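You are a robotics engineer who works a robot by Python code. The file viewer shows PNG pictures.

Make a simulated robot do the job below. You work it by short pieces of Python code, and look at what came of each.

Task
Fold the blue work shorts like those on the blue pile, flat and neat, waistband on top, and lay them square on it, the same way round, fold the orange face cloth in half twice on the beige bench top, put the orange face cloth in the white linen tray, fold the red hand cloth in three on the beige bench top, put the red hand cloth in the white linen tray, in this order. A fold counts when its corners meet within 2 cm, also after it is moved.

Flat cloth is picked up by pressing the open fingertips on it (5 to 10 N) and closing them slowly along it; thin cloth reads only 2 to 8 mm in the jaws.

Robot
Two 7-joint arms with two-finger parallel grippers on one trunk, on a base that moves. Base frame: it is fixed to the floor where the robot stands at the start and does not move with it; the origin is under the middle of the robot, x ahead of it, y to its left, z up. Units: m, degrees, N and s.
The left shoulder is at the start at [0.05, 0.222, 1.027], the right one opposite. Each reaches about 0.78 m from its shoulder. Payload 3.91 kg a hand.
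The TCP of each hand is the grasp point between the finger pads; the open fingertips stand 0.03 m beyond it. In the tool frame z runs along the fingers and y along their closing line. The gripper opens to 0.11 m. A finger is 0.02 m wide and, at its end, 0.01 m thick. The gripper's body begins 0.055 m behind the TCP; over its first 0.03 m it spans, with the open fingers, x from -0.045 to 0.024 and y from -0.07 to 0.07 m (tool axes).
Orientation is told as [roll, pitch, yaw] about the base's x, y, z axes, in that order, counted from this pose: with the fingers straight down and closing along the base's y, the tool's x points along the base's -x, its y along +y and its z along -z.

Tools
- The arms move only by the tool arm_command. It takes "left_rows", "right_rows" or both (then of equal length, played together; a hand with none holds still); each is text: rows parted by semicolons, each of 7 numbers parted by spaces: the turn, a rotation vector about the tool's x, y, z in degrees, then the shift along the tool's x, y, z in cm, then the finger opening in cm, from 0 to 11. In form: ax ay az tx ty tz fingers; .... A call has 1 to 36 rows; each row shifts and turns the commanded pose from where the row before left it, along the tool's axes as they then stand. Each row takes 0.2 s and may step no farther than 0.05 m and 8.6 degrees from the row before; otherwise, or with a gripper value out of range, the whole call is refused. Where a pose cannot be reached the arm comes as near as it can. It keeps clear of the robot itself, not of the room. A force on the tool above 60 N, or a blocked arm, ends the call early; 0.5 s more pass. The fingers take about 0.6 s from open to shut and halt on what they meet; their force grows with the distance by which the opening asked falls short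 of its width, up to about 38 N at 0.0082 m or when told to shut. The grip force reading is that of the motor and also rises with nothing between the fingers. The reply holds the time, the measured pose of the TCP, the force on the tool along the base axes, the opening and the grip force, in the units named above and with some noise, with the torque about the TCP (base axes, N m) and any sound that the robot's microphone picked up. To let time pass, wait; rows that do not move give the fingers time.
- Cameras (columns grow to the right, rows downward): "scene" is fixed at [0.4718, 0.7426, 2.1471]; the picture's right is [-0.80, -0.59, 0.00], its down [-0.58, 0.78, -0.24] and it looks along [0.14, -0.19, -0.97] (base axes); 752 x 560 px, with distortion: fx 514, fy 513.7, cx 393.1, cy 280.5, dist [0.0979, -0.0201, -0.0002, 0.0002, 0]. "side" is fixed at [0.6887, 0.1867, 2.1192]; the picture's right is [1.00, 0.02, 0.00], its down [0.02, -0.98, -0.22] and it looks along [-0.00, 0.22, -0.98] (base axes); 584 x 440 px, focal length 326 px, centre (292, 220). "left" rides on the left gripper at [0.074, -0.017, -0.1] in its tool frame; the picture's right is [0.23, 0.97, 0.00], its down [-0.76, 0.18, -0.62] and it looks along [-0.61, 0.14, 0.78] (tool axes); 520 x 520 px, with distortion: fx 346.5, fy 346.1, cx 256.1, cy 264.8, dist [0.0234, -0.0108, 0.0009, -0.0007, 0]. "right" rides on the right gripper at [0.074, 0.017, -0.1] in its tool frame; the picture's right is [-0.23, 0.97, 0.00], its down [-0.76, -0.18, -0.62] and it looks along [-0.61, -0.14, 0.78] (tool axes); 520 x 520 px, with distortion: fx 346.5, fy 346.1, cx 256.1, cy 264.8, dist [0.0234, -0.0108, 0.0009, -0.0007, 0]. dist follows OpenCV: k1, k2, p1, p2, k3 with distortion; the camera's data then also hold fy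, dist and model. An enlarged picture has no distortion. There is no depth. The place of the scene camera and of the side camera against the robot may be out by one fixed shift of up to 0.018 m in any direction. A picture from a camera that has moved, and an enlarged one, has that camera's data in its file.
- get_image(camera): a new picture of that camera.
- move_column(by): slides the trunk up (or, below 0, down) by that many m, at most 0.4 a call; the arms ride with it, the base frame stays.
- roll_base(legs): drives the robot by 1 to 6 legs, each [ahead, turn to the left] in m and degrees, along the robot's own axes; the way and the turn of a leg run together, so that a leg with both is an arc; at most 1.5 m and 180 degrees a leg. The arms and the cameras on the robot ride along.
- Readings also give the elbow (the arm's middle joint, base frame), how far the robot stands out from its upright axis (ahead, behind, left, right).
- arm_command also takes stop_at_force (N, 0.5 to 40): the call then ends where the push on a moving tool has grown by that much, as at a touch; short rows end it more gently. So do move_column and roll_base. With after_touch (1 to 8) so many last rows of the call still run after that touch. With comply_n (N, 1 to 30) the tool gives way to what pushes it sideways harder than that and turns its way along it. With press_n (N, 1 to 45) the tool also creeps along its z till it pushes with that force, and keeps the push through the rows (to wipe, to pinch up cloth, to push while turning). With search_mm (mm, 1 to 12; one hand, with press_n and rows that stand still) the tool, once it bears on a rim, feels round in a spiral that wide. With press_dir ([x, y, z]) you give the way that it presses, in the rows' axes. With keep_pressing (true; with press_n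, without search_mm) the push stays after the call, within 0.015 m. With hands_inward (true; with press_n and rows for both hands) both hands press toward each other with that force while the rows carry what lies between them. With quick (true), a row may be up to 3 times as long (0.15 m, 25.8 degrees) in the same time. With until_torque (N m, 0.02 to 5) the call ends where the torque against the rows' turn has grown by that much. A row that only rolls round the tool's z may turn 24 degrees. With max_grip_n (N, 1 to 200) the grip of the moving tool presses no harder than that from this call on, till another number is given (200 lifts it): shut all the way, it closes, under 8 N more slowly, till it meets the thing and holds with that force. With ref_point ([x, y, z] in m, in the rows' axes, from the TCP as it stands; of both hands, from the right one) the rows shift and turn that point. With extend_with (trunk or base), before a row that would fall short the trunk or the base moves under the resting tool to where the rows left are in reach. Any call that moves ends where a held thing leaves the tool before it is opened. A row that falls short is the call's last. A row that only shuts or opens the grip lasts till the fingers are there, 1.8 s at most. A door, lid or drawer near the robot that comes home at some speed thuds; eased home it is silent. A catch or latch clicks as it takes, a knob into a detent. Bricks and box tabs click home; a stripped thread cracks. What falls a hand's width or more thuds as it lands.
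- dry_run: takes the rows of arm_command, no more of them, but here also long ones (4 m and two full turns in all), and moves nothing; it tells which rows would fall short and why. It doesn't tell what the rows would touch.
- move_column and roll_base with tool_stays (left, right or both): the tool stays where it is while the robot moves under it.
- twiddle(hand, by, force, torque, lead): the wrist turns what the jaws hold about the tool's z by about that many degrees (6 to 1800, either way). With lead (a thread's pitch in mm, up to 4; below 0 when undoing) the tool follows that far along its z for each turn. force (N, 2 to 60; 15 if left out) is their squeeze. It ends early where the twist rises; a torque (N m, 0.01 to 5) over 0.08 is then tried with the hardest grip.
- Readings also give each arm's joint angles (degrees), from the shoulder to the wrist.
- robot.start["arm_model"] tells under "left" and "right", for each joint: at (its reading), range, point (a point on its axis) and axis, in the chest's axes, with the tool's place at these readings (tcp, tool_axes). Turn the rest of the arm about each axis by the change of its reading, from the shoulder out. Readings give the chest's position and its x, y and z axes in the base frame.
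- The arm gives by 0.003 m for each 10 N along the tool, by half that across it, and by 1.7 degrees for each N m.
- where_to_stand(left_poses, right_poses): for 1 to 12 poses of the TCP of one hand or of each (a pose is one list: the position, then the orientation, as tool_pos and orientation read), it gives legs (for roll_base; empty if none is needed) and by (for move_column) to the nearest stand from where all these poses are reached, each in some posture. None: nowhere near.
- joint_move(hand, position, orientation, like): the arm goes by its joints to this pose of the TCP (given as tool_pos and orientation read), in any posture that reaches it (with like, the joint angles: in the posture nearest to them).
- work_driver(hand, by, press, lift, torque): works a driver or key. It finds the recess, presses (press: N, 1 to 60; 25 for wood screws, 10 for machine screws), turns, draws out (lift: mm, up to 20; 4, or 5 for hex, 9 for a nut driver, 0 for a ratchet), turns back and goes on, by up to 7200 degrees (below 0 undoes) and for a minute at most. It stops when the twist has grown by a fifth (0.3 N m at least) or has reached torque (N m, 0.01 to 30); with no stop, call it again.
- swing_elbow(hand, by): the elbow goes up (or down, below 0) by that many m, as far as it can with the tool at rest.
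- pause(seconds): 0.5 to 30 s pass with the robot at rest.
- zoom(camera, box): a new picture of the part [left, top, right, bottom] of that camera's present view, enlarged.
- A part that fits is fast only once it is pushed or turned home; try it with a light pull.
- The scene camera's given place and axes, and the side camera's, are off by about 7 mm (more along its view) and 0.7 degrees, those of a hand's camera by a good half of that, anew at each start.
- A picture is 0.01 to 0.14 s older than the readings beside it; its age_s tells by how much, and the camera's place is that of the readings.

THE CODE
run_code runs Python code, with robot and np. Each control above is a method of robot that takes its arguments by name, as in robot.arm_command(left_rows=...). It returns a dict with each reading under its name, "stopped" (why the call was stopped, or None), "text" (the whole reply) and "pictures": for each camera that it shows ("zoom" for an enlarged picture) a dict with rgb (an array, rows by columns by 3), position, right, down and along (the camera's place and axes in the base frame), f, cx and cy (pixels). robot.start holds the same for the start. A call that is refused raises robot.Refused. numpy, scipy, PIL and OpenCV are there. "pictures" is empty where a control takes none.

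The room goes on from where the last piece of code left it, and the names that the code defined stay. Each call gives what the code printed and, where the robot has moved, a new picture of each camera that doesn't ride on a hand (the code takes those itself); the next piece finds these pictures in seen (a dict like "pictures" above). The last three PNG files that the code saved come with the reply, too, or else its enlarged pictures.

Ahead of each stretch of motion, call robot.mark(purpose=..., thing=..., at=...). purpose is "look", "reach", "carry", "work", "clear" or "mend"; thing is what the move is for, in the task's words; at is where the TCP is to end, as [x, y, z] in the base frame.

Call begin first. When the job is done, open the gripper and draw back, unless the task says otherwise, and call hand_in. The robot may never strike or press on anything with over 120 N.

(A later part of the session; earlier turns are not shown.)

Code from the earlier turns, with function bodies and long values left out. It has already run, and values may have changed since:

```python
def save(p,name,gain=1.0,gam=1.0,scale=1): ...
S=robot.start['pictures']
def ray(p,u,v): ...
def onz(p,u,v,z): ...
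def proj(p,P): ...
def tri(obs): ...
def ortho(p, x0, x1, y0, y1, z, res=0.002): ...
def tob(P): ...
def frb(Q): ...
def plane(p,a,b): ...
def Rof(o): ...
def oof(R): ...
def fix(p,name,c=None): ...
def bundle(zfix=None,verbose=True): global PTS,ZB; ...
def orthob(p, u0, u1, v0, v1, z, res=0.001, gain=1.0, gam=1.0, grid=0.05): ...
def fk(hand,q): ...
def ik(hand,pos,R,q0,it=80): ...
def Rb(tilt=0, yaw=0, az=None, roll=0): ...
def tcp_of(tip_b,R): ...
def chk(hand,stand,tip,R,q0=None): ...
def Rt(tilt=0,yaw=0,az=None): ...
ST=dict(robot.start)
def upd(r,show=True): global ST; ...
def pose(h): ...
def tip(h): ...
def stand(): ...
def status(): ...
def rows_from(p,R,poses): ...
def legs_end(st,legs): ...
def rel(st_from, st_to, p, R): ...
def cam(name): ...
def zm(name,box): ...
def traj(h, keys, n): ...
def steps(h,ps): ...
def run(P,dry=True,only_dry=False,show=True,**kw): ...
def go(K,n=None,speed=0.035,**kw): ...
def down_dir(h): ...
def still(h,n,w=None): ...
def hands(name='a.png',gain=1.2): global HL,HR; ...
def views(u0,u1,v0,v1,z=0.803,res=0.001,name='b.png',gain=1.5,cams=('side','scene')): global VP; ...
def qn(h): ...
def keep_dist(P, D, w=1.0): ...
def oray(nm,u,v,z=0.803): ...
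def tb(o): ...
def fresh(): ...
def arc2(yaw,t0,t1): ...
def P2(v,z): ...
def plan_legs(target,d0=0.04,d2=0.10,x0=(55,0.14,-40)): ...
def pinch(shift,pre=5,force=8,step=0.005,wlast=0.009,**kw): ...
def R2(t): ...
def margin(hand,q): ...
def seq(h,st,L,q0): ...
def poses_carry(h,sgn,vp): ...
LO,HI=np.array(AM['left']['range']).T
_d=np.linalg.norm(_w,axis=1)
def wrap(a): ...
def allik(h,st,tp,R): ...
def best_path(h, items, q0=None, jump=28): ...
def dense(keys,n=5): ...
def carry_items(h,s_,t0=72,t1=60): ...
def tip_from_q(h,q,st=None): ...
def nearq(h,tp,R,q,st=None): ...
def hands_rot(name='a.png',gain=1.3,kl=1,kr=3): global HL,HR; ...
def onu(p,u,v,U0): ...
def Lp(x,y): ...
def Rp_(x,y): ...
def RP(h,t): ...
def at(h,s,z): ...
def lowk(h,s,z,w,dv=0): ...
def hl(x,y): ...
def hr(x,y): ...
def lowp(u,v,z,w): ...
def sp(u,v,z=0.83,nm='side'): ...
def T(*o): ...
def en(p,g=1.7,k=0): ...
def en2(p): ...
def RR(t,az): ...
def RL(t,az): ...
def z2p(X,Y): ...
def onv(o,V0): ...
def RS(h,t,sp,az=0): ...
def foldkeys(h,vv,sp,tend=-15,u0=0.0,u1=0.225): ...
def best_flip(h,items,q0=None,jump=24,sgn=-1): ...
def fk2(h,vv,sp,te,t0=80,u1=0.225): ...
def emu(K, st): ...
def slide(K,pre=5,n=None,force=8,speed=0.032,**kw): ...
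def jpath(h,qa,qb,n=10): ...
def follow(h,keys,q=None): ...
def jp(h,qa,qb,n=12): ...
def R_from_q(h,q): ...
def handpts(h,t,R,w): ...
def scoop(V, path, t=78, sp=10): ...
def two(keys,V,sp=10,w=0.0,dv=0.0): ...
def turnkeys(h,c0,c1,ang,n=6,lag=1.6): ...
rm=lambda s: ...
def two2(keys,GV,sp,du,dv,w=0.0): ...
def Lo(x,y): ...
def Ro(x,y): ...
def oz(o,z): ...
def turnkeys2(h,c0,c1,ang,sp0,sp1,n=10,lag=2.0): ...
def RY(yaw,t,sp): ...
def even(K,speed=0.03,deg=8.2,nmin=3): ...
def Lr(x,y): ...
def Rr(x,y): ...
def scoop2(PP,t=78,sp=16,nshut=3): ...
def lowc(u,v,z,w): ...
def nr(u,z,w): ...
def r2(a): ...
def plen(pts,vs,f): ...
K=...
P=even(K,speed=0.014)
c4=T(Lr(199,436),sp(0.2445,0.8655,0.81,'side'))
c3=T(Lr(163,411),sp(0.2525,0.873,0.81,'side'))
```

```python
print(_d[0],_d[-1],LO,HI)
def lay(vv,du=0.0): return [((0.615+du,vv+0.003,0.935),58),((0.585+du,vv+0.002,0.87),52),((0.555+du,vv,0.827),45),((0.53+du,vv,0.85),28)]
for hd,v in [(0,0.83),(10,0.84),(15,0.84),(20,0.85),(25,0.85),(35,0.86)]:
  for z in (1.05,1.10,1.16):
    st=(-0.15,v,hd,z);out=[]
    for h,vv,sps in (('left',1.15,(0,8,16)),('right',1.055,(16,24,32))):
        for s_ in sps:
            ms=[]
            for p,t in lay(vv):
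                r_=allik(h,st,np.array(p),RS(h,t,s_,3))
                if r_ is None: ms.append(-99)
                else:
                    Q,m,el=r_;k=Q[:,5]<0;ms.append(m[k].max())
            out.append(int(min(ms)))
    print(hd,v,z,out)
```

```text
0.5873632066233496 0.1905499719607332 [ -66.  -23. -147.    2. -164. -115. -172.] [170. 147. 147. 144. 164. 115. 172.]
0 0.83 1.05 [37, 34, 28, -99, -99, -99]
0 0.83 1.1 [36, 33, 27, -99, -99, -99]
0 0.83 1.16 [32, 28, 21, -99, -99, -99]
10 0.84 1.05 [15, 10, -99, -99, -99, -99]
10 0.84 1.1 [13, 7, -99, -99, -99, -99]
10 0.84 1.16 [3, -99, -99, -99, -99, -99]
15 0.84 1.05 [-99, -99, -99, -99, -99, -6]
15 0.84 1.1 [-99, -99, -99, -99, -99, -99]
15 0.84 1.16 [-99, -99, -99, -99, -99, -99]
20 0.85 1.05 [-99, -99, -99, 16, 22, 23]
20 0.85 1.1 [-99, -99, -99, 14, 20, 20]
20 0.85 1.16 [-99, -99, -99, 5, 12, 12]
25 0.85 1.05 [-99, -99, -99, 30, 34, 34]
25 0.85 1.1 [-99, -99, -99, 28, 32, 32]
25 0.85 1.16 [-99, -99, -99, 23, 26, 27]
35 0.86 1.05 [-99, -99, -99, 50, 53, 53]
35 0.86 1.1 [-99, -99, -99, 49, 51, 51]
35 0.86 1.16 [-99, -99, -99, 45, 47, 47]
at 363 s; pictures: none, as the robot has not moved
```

```python
K={'left':[(0.5,[0.045,0.86,0.895],RS('left',52,12),0.075),(0.85,[-0.017,0.815,0.828],RS('left',76,8),0.07),(1,[-0.007,0.802,0.812],RS('left',78,8),0.07)],
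   'right':[(0.45,[0.200,0.750,0.895],RS('right',8,14),0.068),(0.8,[0.191,0.800,0.858],RS('right',0,9),0.06),(1,[0.190,0.806,0.829],RS('right',0,8),0.06)]}
P=even(K,speed=0.03)
print(len(P['left']))
from scipy.spatial.distance import cdist
for (pl,Rl_,wl),(pr,Rr_,wr) in zip(P['left'],P['right']):
    a=handpts('left',tob(pl+0.03*Rl_[:,2]),Rl_,wl);b=handpts('right',tob(pr+0.03*Rr_[:,2]),Rr_,wr)
    print(cdist(a,b).min().round(3),a[:4][a[:4,2].argmin()].round(3))
run(P,only_dry=True)
P2={'left':P['left']+[P['left'][-1]],'right':P['right']+[(tcp_of(np.array([0.048,0.806,0.815]),RS('right',0,8)),RS('right',0,8),0.06)]}
run(P2,only_dry=True)
```

```text
12
0.104 [0.155 0.875 0.885]
0.111 [0.13  0.875 0.881]
0.112 [0.104 0.874 0.877]
0.096 [0.08  0.874 0.873]
0.09 [0.056 0.873 0.867]
0.095 [0.033 0.871 0.861]
0.094 [0.012 0.868 0.853]
0.101 [-0.005  0.859  0.837]
0.117 [-0.018  0.847  0.817]
0.136 [-0.026  0.833  0.796]
0.143 [-0.024  0.819  0.776]
0.132 [-0.015  0.812  0.768]
DRY: right hand would fall short: row 11, 12 (row 11: joint 4 at its end (1 is at the shoulder); short by 0.012 m and 1.0 degrees; the last pose is in reach with the trunk moved by -0.05 m; with extend_with the robot looks for a place from which the rows are in reach) {'left': array([0.03 , 7.434]), 'right': array([0.019, 2.757])}
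DRY: right hand would fall short: row 11, 12 (row 11: joint 4 at its end (1 is at the shoulder); short by 0.012 m and 1.0 degrees; another posture of the arm reaches the last pose; with extend_with the robot looks for a place from which the rows are in reach) {'left': array([0.03 , 7.434]), 'right': array([0.143, 2.757])}
at 363 s; pictures: scene, side
```

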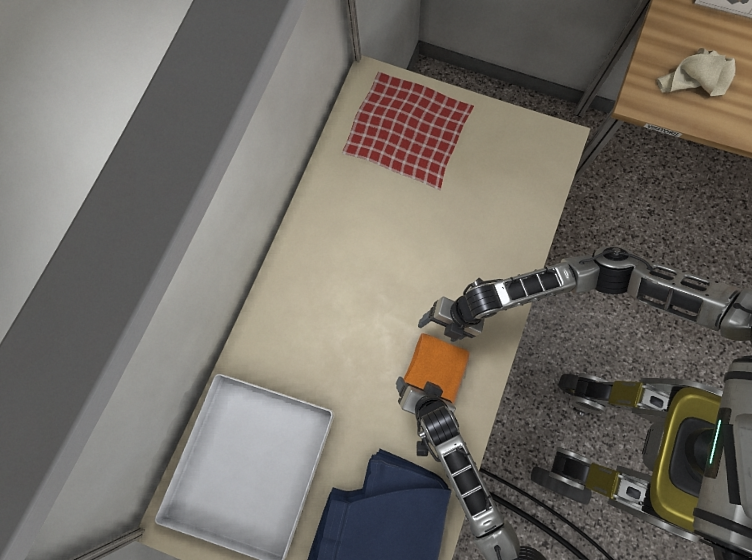

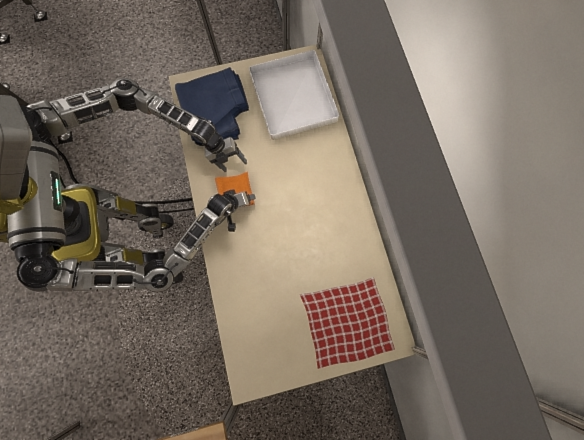

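```python
K['right']=[(0.45,[0.198,0.750,0.895],RS('right',8,17),0.066),(0.8,[0.186,0.800,0.858],RS('right',0,18),0.05),(1,[0.184,0.808,0.831],RS('right',0,18),0.05)]
P=even(K,speed=0.03)
run(P,only_dry=True)
P2={'left':P['left']+[P['left'][-1]]*2,'right':P['right']+[(tcp_of(np.array([u_,0.808,0.814]),RS('right',0,18)),RS('right',0,18),0.05) for u_ in (0.184,0.042)]}
run(P2,only_dry=True)
```

```text
DRY: every row is in reach {'left': array([0.03 , 7.433]), 'right': array([0.019, 2.461])}
DRY: every row is in reach {'left': array([0.03 , 7.433]), 'right': array([0.142, 2.461])}
at 363 s; pictures: scene, side
```

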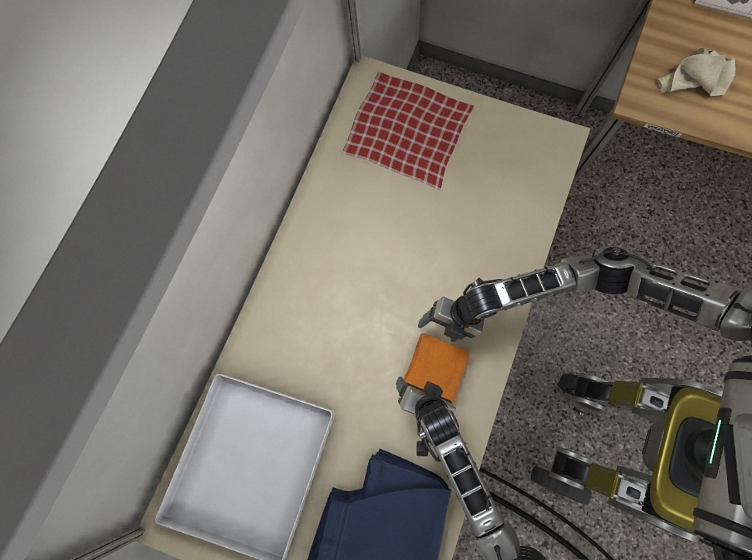

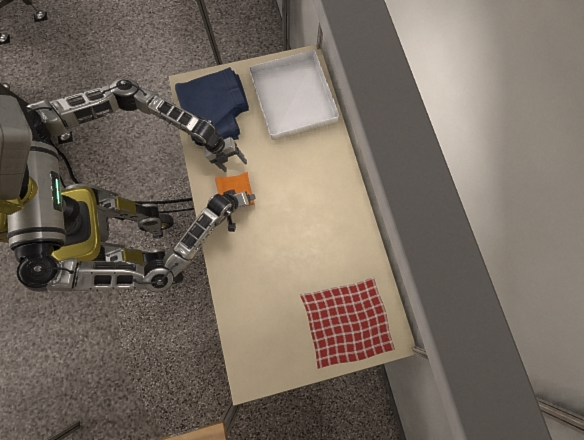

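```python
robot.mark(purpose='reach',thing='orange face cloth',at=list(map(float,P['right'][-1][0])))
run(P)
hands_rot()
S['side']=cam('side');S['scene']=cam('scene')
views(-0.06,0.30,0.69,0.91,0.815,0.0004)
```

```text
t 366.2 stand [-0.385  0.782 -0.8    1.221]
  left tip [-0.0074  0.8016  0.8118] ori [78.4, -2.0, -82.7] F [1.9, 0.0, 0.0] w 0.0708 g 0.0 q [  28   22 -104   97  -56  -84   21] el [-0.2   1.1   0.97]
  right tip [0.1839 0.8092 0.8302] ori [0.0, -18.2, 105.5] F [2.0, 1.5, 0.9] w 0.0508 g 0.0 q [ 64 -10 -55  22  62 -72 -67] el [-0.07  0.62  1.1 ]
at 366 s; pictures: scene, side, a.png, b.png
```

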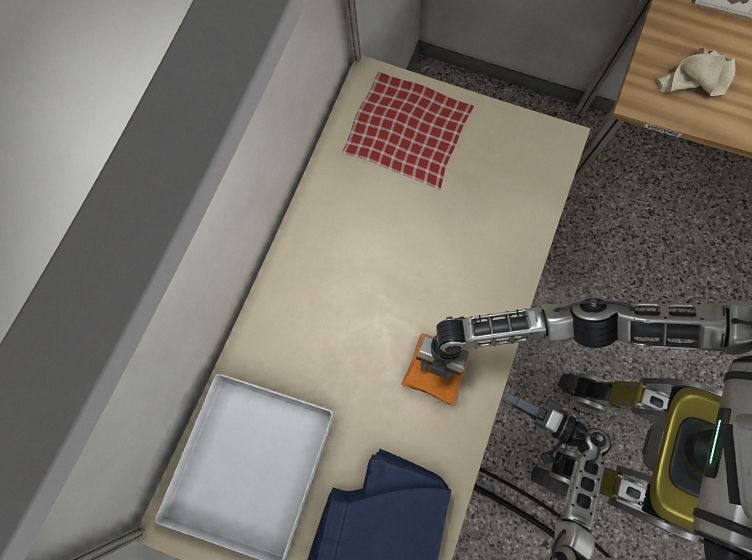

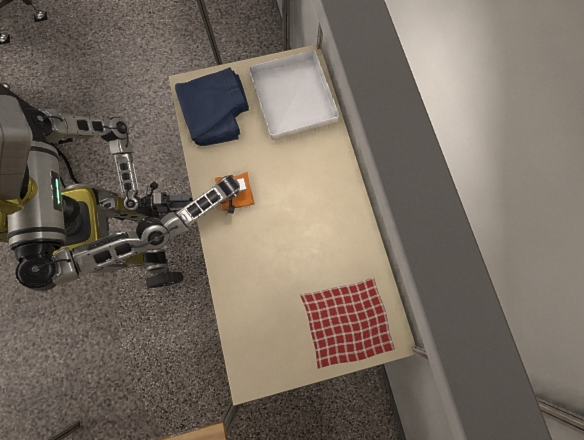

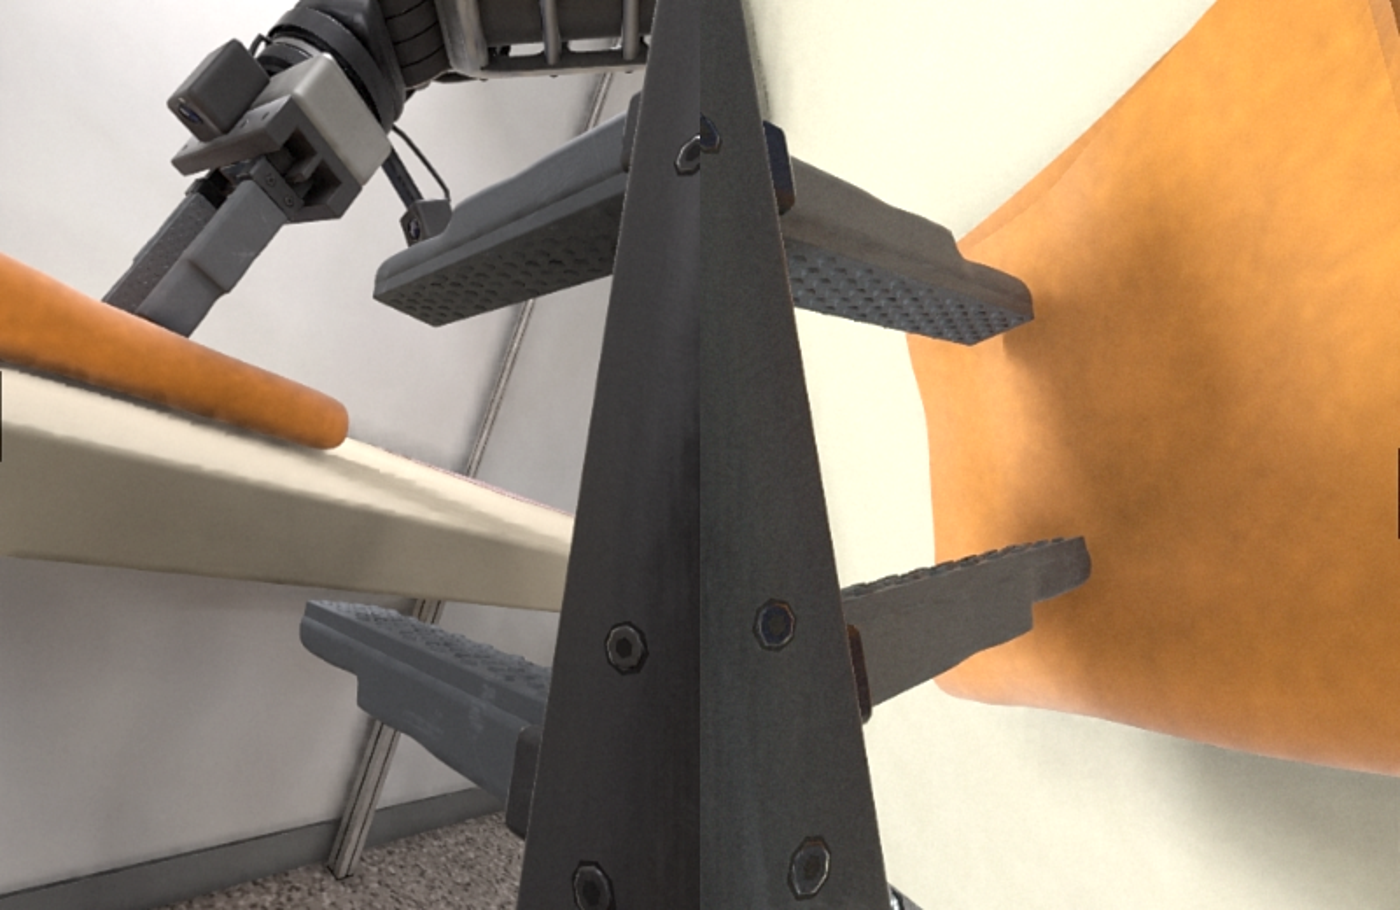

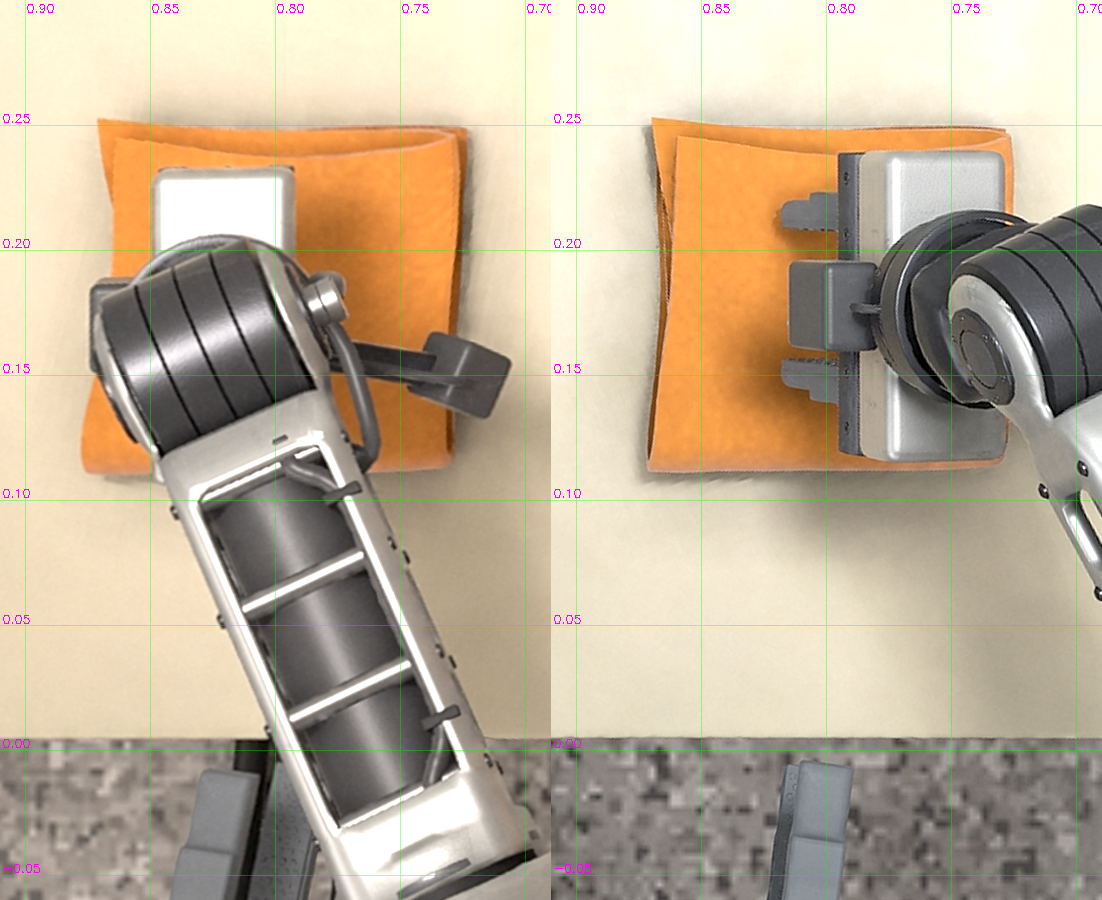

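```python
K={'right':[(1,[0.190,0.808,0.823],RS('right',0,20),0.036)]}
robot.mark(purpose='carry',thing='orange face cloth',at=list(map(float,tcp_of(np.array([0.045,0.808,0.815]),RS('right',0,20)))))
go(K,n=2)
K={'right':[(1,[0.0445,0.808,tip('right')[2]],RS('right',0,20),0.036)]}
slide(K,pre=5,n=9,force=7)
hands_rot()
S['side']=cam('side');S['scene']=cam('scene')
views(-0.08,0.18,0.69,0.91,0.815,0.00035)
```

```text
t 367.2 stand [-0.385  0.782 -0.8    1.221]
  left tip [-0.007   0.8019  0.8119] ori [78.3, -1.9, -82.7] F [2.8, -0.3, -0.2] w 0.0708 g 0.0 q [  28   23 -104   97  -56  -84   21] el [-0.2   1.1   0.97]
  right tip [0.188  0.8075 0.8235] ori [0.1, -19.7, 105.2] F [-1.0, 0.6, 1.1] w 0.0359 g 0.2 q [ 69 -17 -52   2  65 -66 -78] el [-0.07  0.66  1.13]
t 368.3 stand [-0.386  0.782 -0.8    1.221]
  left tip [-0.0071  0.8022  0.8119] ori [78.3, -1.9, -82.7] F [2.8, -0.3, -0.3] w 0.0708 g 0.2 q [  28   23 -104   97  -56  -84   21] el [-0.2   1.1   0.97]
  right tip [0.1873 0.8065 0.8189] ori [0.0, -19.7, 105.1] F [0.1, 2.7, 2.0] w 0.0359 g 0.1 q [ 68 -16 -52   4  65 -66 -77] el [-0.07  0.65  1.13]
at 368 s; pictures: scene, side, a.png, b.png
```

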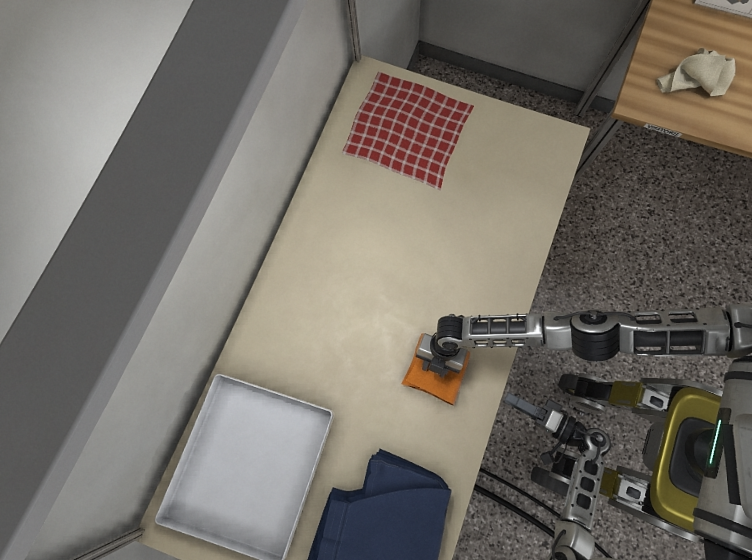

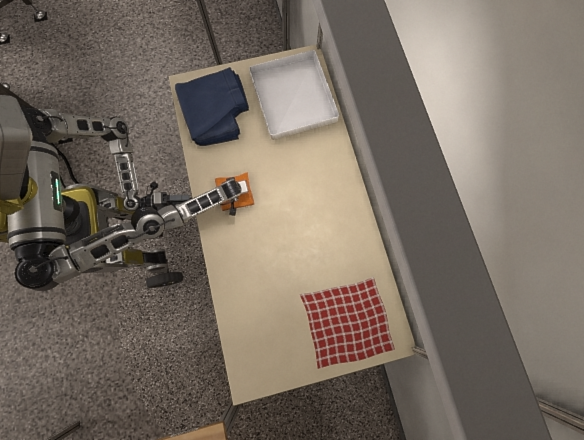

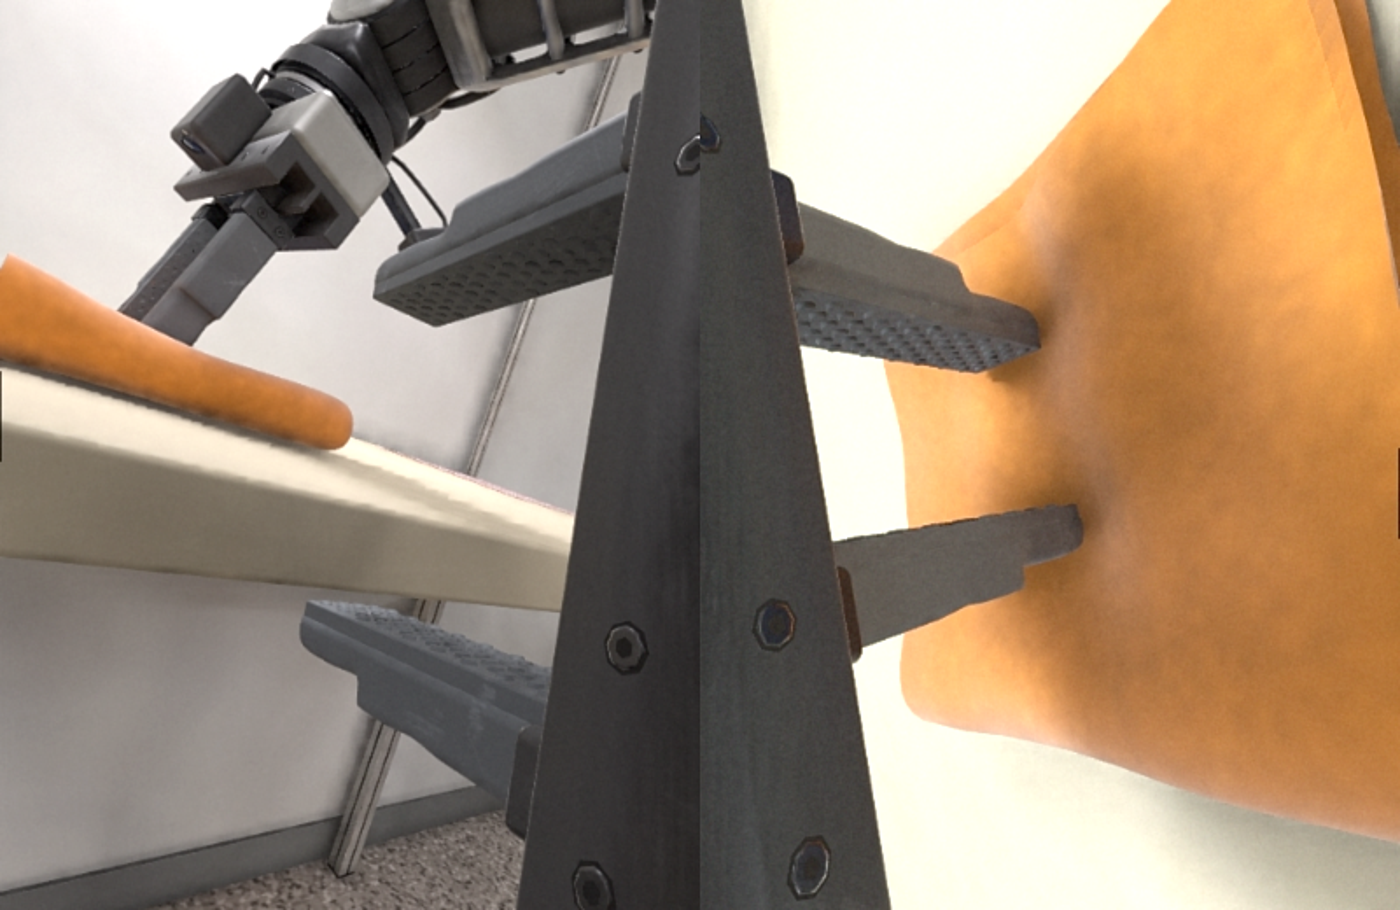

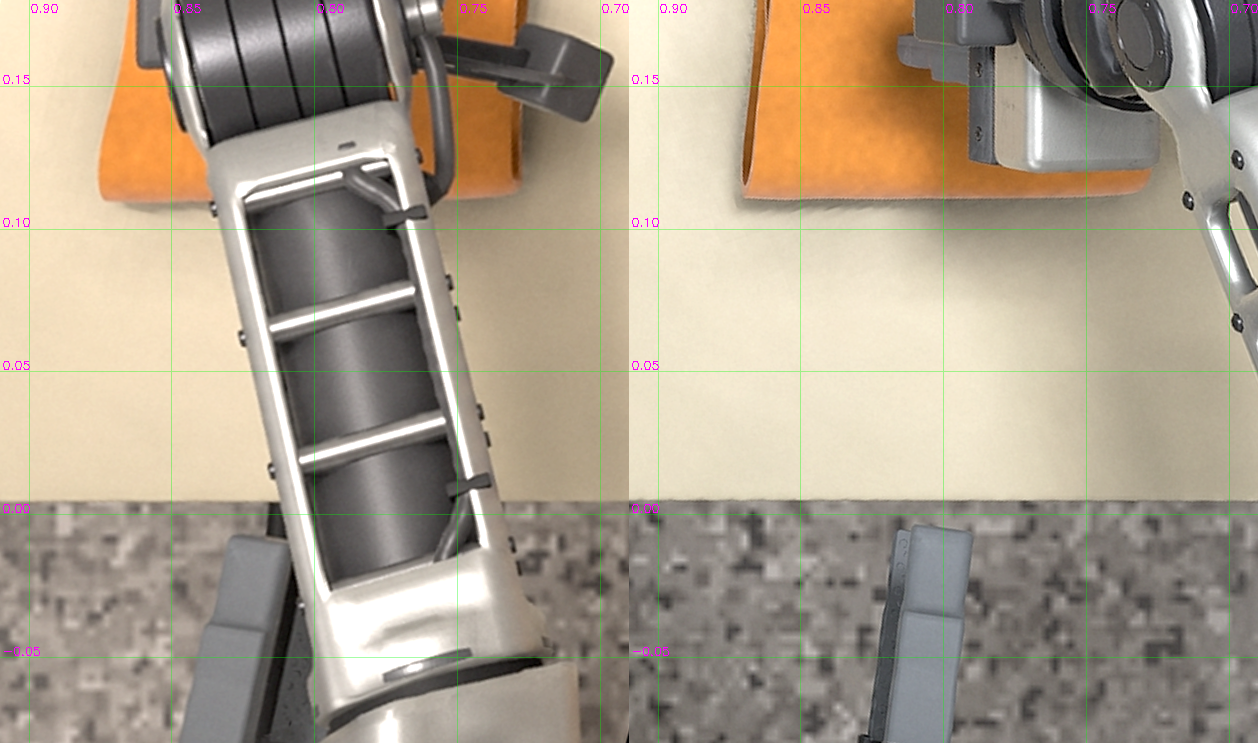

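```python
print(ST['text'][:600])
s0=stand()
for z in (1.17,1.14):
    st=(s0[0],s0[1],s0[2],z)
    print(z,emu({'left':[([-0.007,0.802,0.812],RS('left',78,8),0.07),([-0.007,0.802,0.812],RS('left',78,8),0.07),([0.03,0.80,0.88],RS('left',66,8),0.0),([0.10,0.85,1.0],RS('left',58,8),0.0)],
      'right':[([0.187,0.807,0.812],RS('right',0,20),0.036),([0.044,0.807,0.812],RS('right',0,20),0.036),([0.06,0.70,0.93],RS('right',10,20),0.036),([0.06,0.55,1.0],RS('right',20,10),0.036)]},st))
    for st2 in [(-0.15,0.78,0,z),(-0.15,0.81,0,z)]:
        print(st2,[int(allik('left',st2,np.array(p),RS('left',t,8,3))[1].max()) if allik('left',st2,np.array(p),RS('left',t,8,3)) else None for p,t in [((0.635,1.10,0.99),62),((0.638,1.10,0.925),60),((0.555,1.10,0.827),45),((0.53,1.10,0.85),28)]],
          [int(allik('right',st2,np.array(p),RY(y,0,s_))[1].max()) if allik('right',st2,np.array(p),RY(y,0,s_)) else None for p,y,s_ in [((0.365,0.295,0.80),45,0)]])
```

```text
time_s: 368.3
left_tool_pos: [0.233, 0.552, 0.818]
left_orientation: [78.3, -1.9, -82.7]
left_contact_force: [2.8, -0.3, -0.3]
left_torque: [-0.03, 0.09, 0.12]
left_width: 0.0708
left_grasp_force: 0.2
left_joint angles: [28.4, 22.7, -103.6, 97.3, -55.8, -83.7, 20.7]
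left_elbow: [-0.004, 0.79, 0.97]
right_tool_pos: [0.451, 0.6015, 0.8471]
right_orientation: [0.0, -19.7, 105.1]
right_contact_force: [0.1, 2.7, 2.0]
right_torque: [-0.27, 0.14, -0.06]
right_width: 0.0359
right_grasp_force: 0.1
right_joint angles: [68.3, -16.3, -52.2, 4.1, 65.0, -66.5, -77.1]
right_elbow: [0.239, 0.396, 1.128]
right
1.17 every row is in reach
(-0.15, 0.78, 0, 1.17) [25, 11, 32, 27] [28]
(-0.15, 0.81, 0, 1.17) [28, 16, 35, 31] [18]
1.14 every row is in reach
(-0.15, 0.78, 0, 1.14) [27, 17, 37, 31] [32]
(-0.15, 0.81, 0, 1.14) [30, 21, 39, 34] [23]
at 368 s; pictures: scene, side
```

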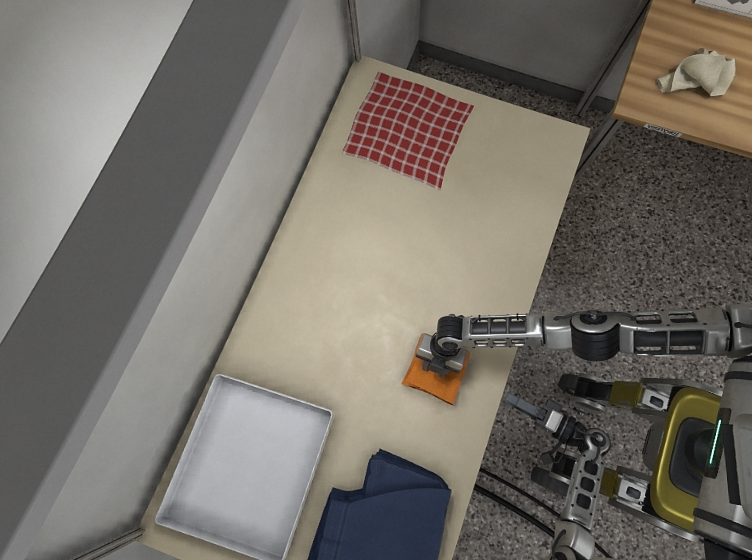

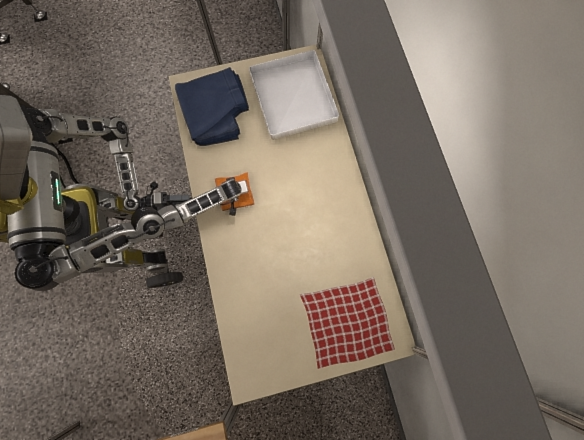

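```python
r=upd(robot.move_column(by=-0.08,tool_stays='both',stop_at_force=15))
print(r['stopped'])
```

```text
t 368.7 stand [-0.386  0.782 -0.8    1.222]
  left tip [-0.007   0.8019  0.8119] ori [78.3, -1.9, -82.7] F [3.0, -0.3, -0.4] w 0.0708 g 0.1 q [  28   23 -104   97  -56  -84   21] el [-0.2   1.1   0.97]
  right tip [0.1869 0.8068 0.8191] ori [0.0, -19.7, 105.2] F [0.6, 1.0, 1.5] w 0.0359 g 0.1 q [ 68 -15 -55   7  67 -67 -76] el [-0.07  0.65  1.12]
None
at 369 s; pictures: scene, side
```

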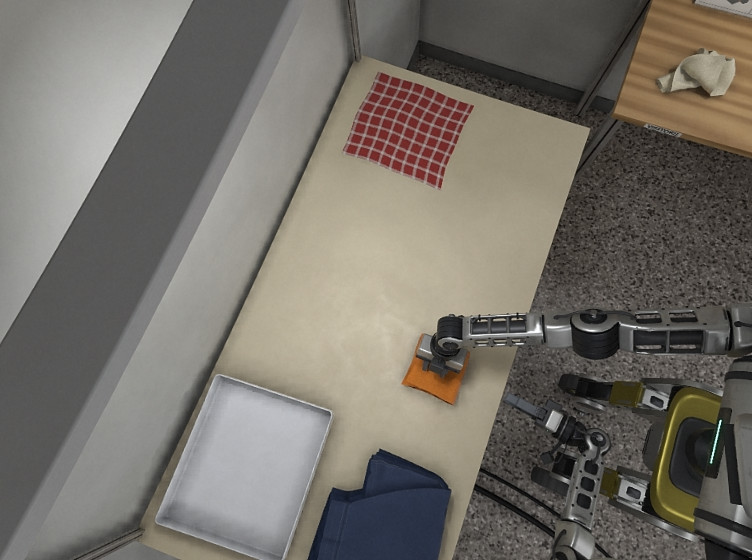

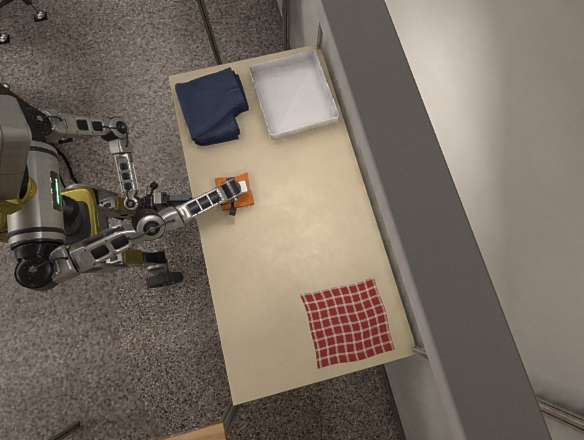

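```python
print([l for l in ST['text'].split('\n') if 'short' in l or 'keep' in l])
Rr_=RS('right',0,20)
P={'right':[(tcp_of(np.array(p),Rr_),Rr_,0.036) for p in ([0.1835,0.807,0.8155],[0.176,0.807,0.8135])]}
run(P)
K={'right':[(1,[0.0425,0.807,tip('right')[2]],Rr_,0.036)]}
slide(K,pre=2,n=9,force=7)
hands_rot()
S['side']=cam('side');S['scene']=cam('scene')
views(-0.08,0.18,0.69,0.91,0.815,0.00035)
```

```text
[]
t 369.8 stand [-0.386  0.782 -0.8    1.221]
  left tip [-0.0072  0.8021  0.8119] ori [78.3, -1.9, -82.7] F [3.0, -0.1, -0.4] w 0.0708 g 0.2 q [  28   23 -104   97  -56  -84   21] el [-0.2   1.1   0.97]
  right tip [0.1771 0.8073 0.8159] ori [-0.1, -20.3, 105.2] F [1.8, 1.2, 7.7] w 0.0357 g 0.1 q [ 61  -7 -55  27  62 -70 -66] el [-0.08  0.61  1.09]
t 372.7 stand [-0.386  0.782 -0.8    1.221]
  left tip [-0.0072  0.802   0.812 ] ori [78.3, -1.9, -82.7] F [3.1, -0.2, -0.4] w 0.0708 g 0.0 q [  28   23 -104   97  -56  -84   21] el [-0.2   1.1   0.97]
  right tip [0.0428 0.8062 0.8155] ori [-0.4, -20.0, 105.6] F [2.6, 0.1, 6.2] w 0.0357 g 0.1 q [ 41  13 -60  84  53 -80 -36] el [-0.14  0.51  1.01]
at 373 s; pictures: scene, side, a.png, b.png
```

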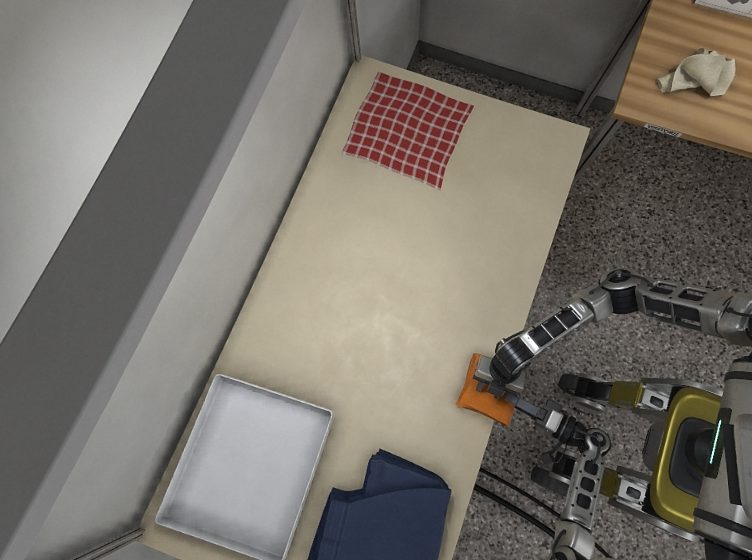

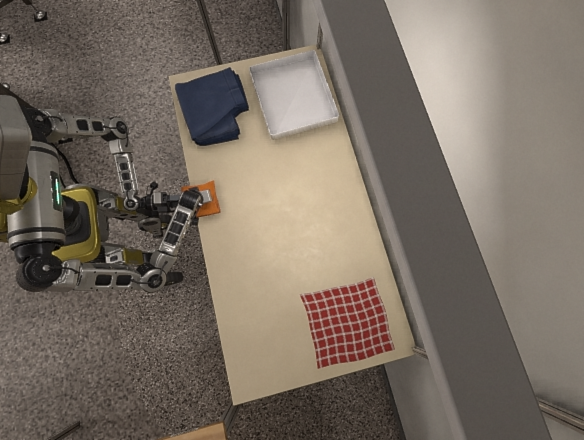

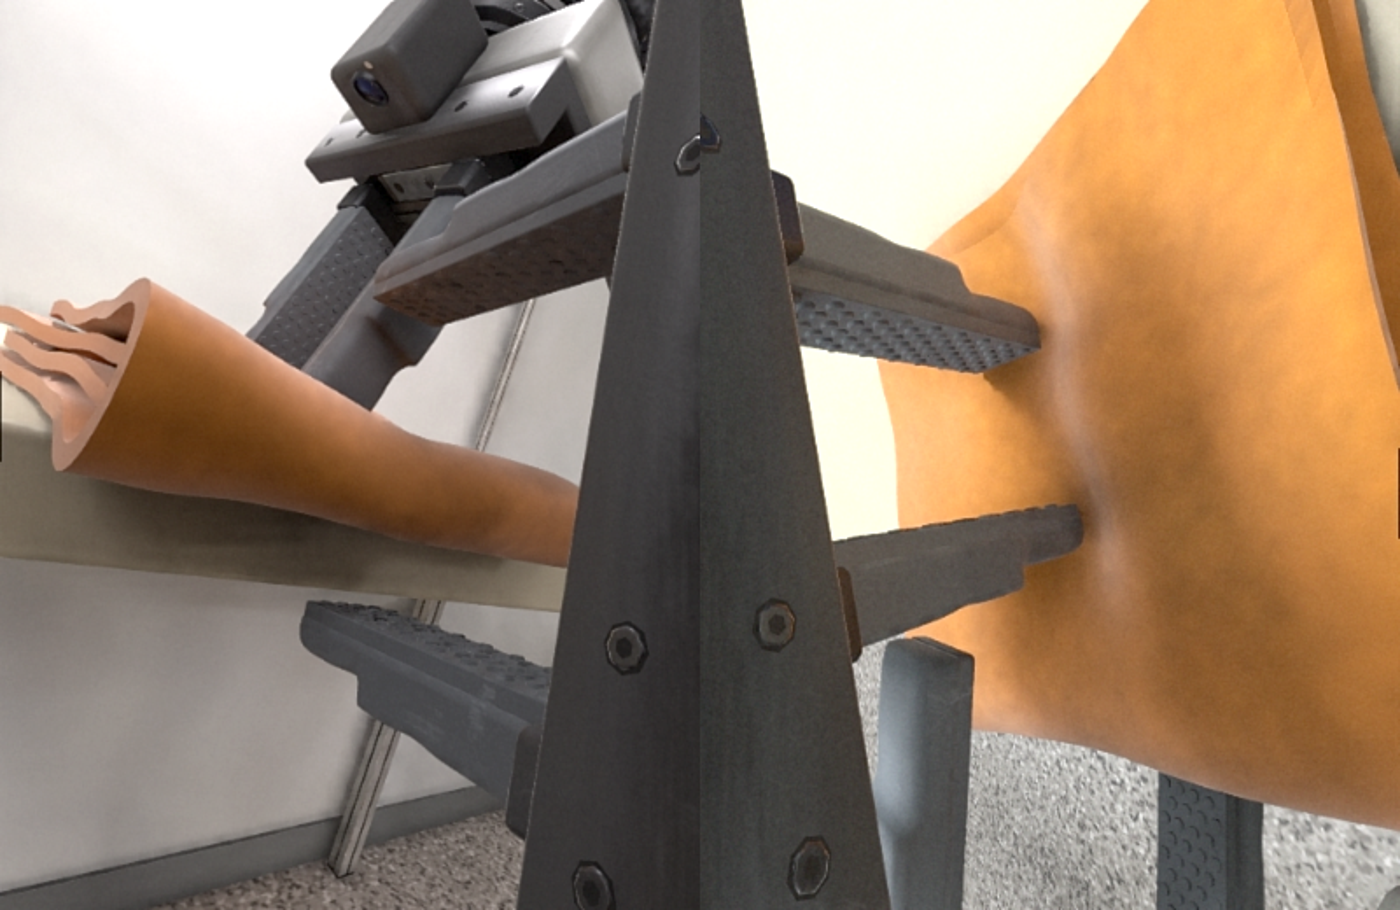

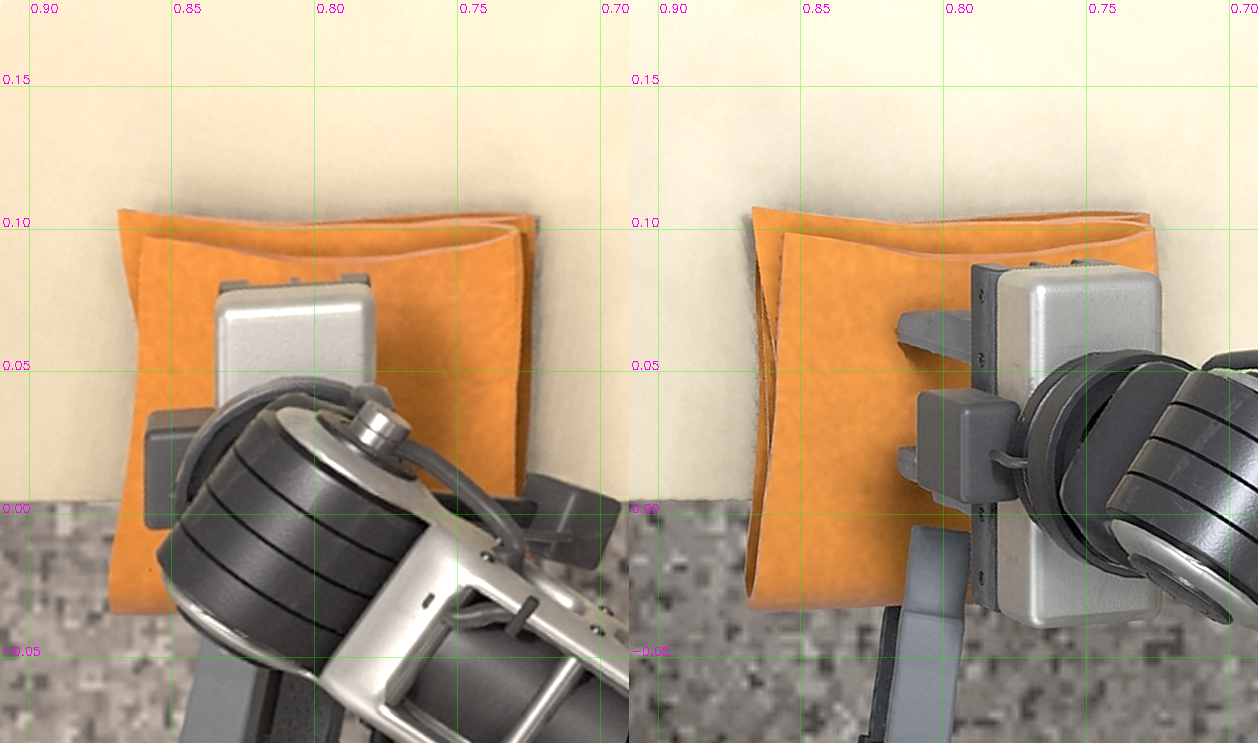

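```python
Rl_=RS('left',78,8);yu=np.array([np.cos(np.radians(78)),0,np.sin(np.radians(78))])
path=[(-0.014,0.800,0.778,0.070),(-0.012,0.798,0.781,0.064),(-0.009,0.797,0.787,0.054),(-0.007,0.797,0.793,0.042),(-0.007,0.797,0.798,0.030),(-0.007,0.797,0.800,0.020),(-0.007,0.797,0.801,0.015)]
PL=[(tcp_of(np.array([u,v,z])+yu*w/2,Rl_),Rl_,w) for u,v,z,w in path];PL+=[(PL[-1][0],Rl_,0.0)]*4
PR=traj('right',[(0.15,[0.050,0.795,0.855],RS('right',0,20),0.04),(0.5,[0.065,0.69,0.93],RS('right',4,14),0.07),(1,[0.08,0.50,1.0],RS('right',8,0),0.10)],len(PL))
print(steps('right',PR))
robot.mark(purpose='reach',thing='orange face cloth',at=list(map(float,PL[-1][0])))
run({'left':PL,'right':PR},only_dry=True)
```

```text
[np.float64(0.04649329792080672), np.float64(3.311233091550334)]
DRY: every row is in reach {'left': array([0.003, 0.406]), 'right': array([0.046, 3.311])}
at 373 s; pictures: scene, side
```

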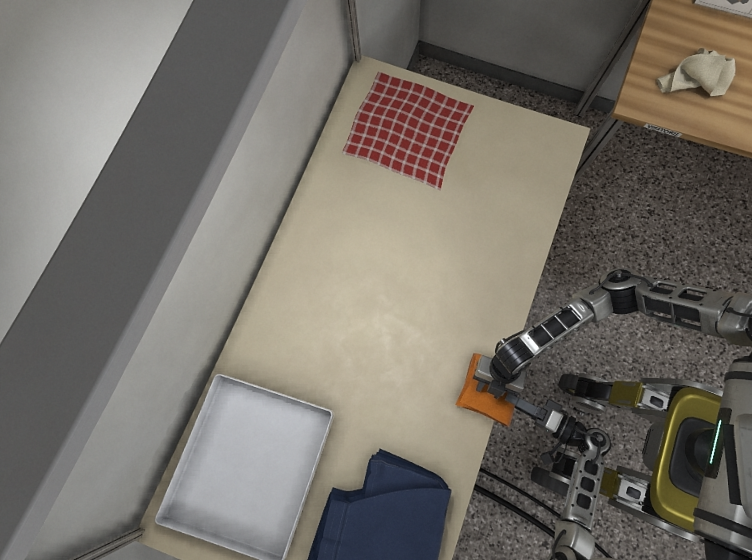

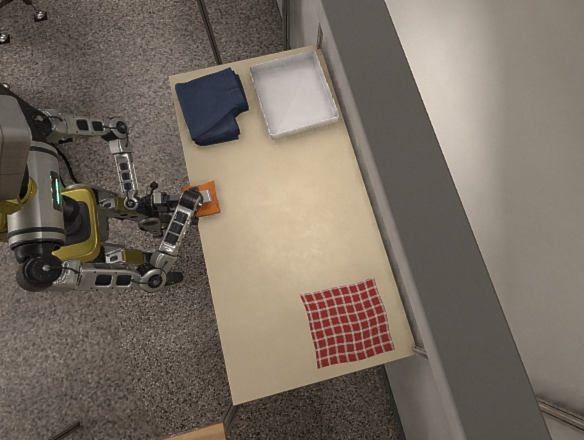

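```python
run({'left':PL,'right':PR})
hands_rot()
S['side']=cam('side');S['scene']=cam('scene')
views(-0.08,0.18,0.69,0.91,0.815,0.00035)
```

```text
t 375.4 stand [-0.386  0.782 -0.8    1.221]
  left tip [-0.005   0.7968  0.8089] ori [78.4, -1.6, -82.1] F [3.9, 0.0, -0.1] w 0.0099 g 37.0 q [  28   21 -103   95  -56  -84   20] el [-0.2   1.09  0.97]
  right tip [0.0811 0.5008 0.9976] ori [-7.4, 0.1, 105.6] F [-0.9, 1.2, -1.6] w 0.0996 g 0.0 q [  58   51  -49  103   69 -103  -50] el [-0.17  0.33  1.13]
at 375 s; pictures: scene, side, a.png, b.png
```

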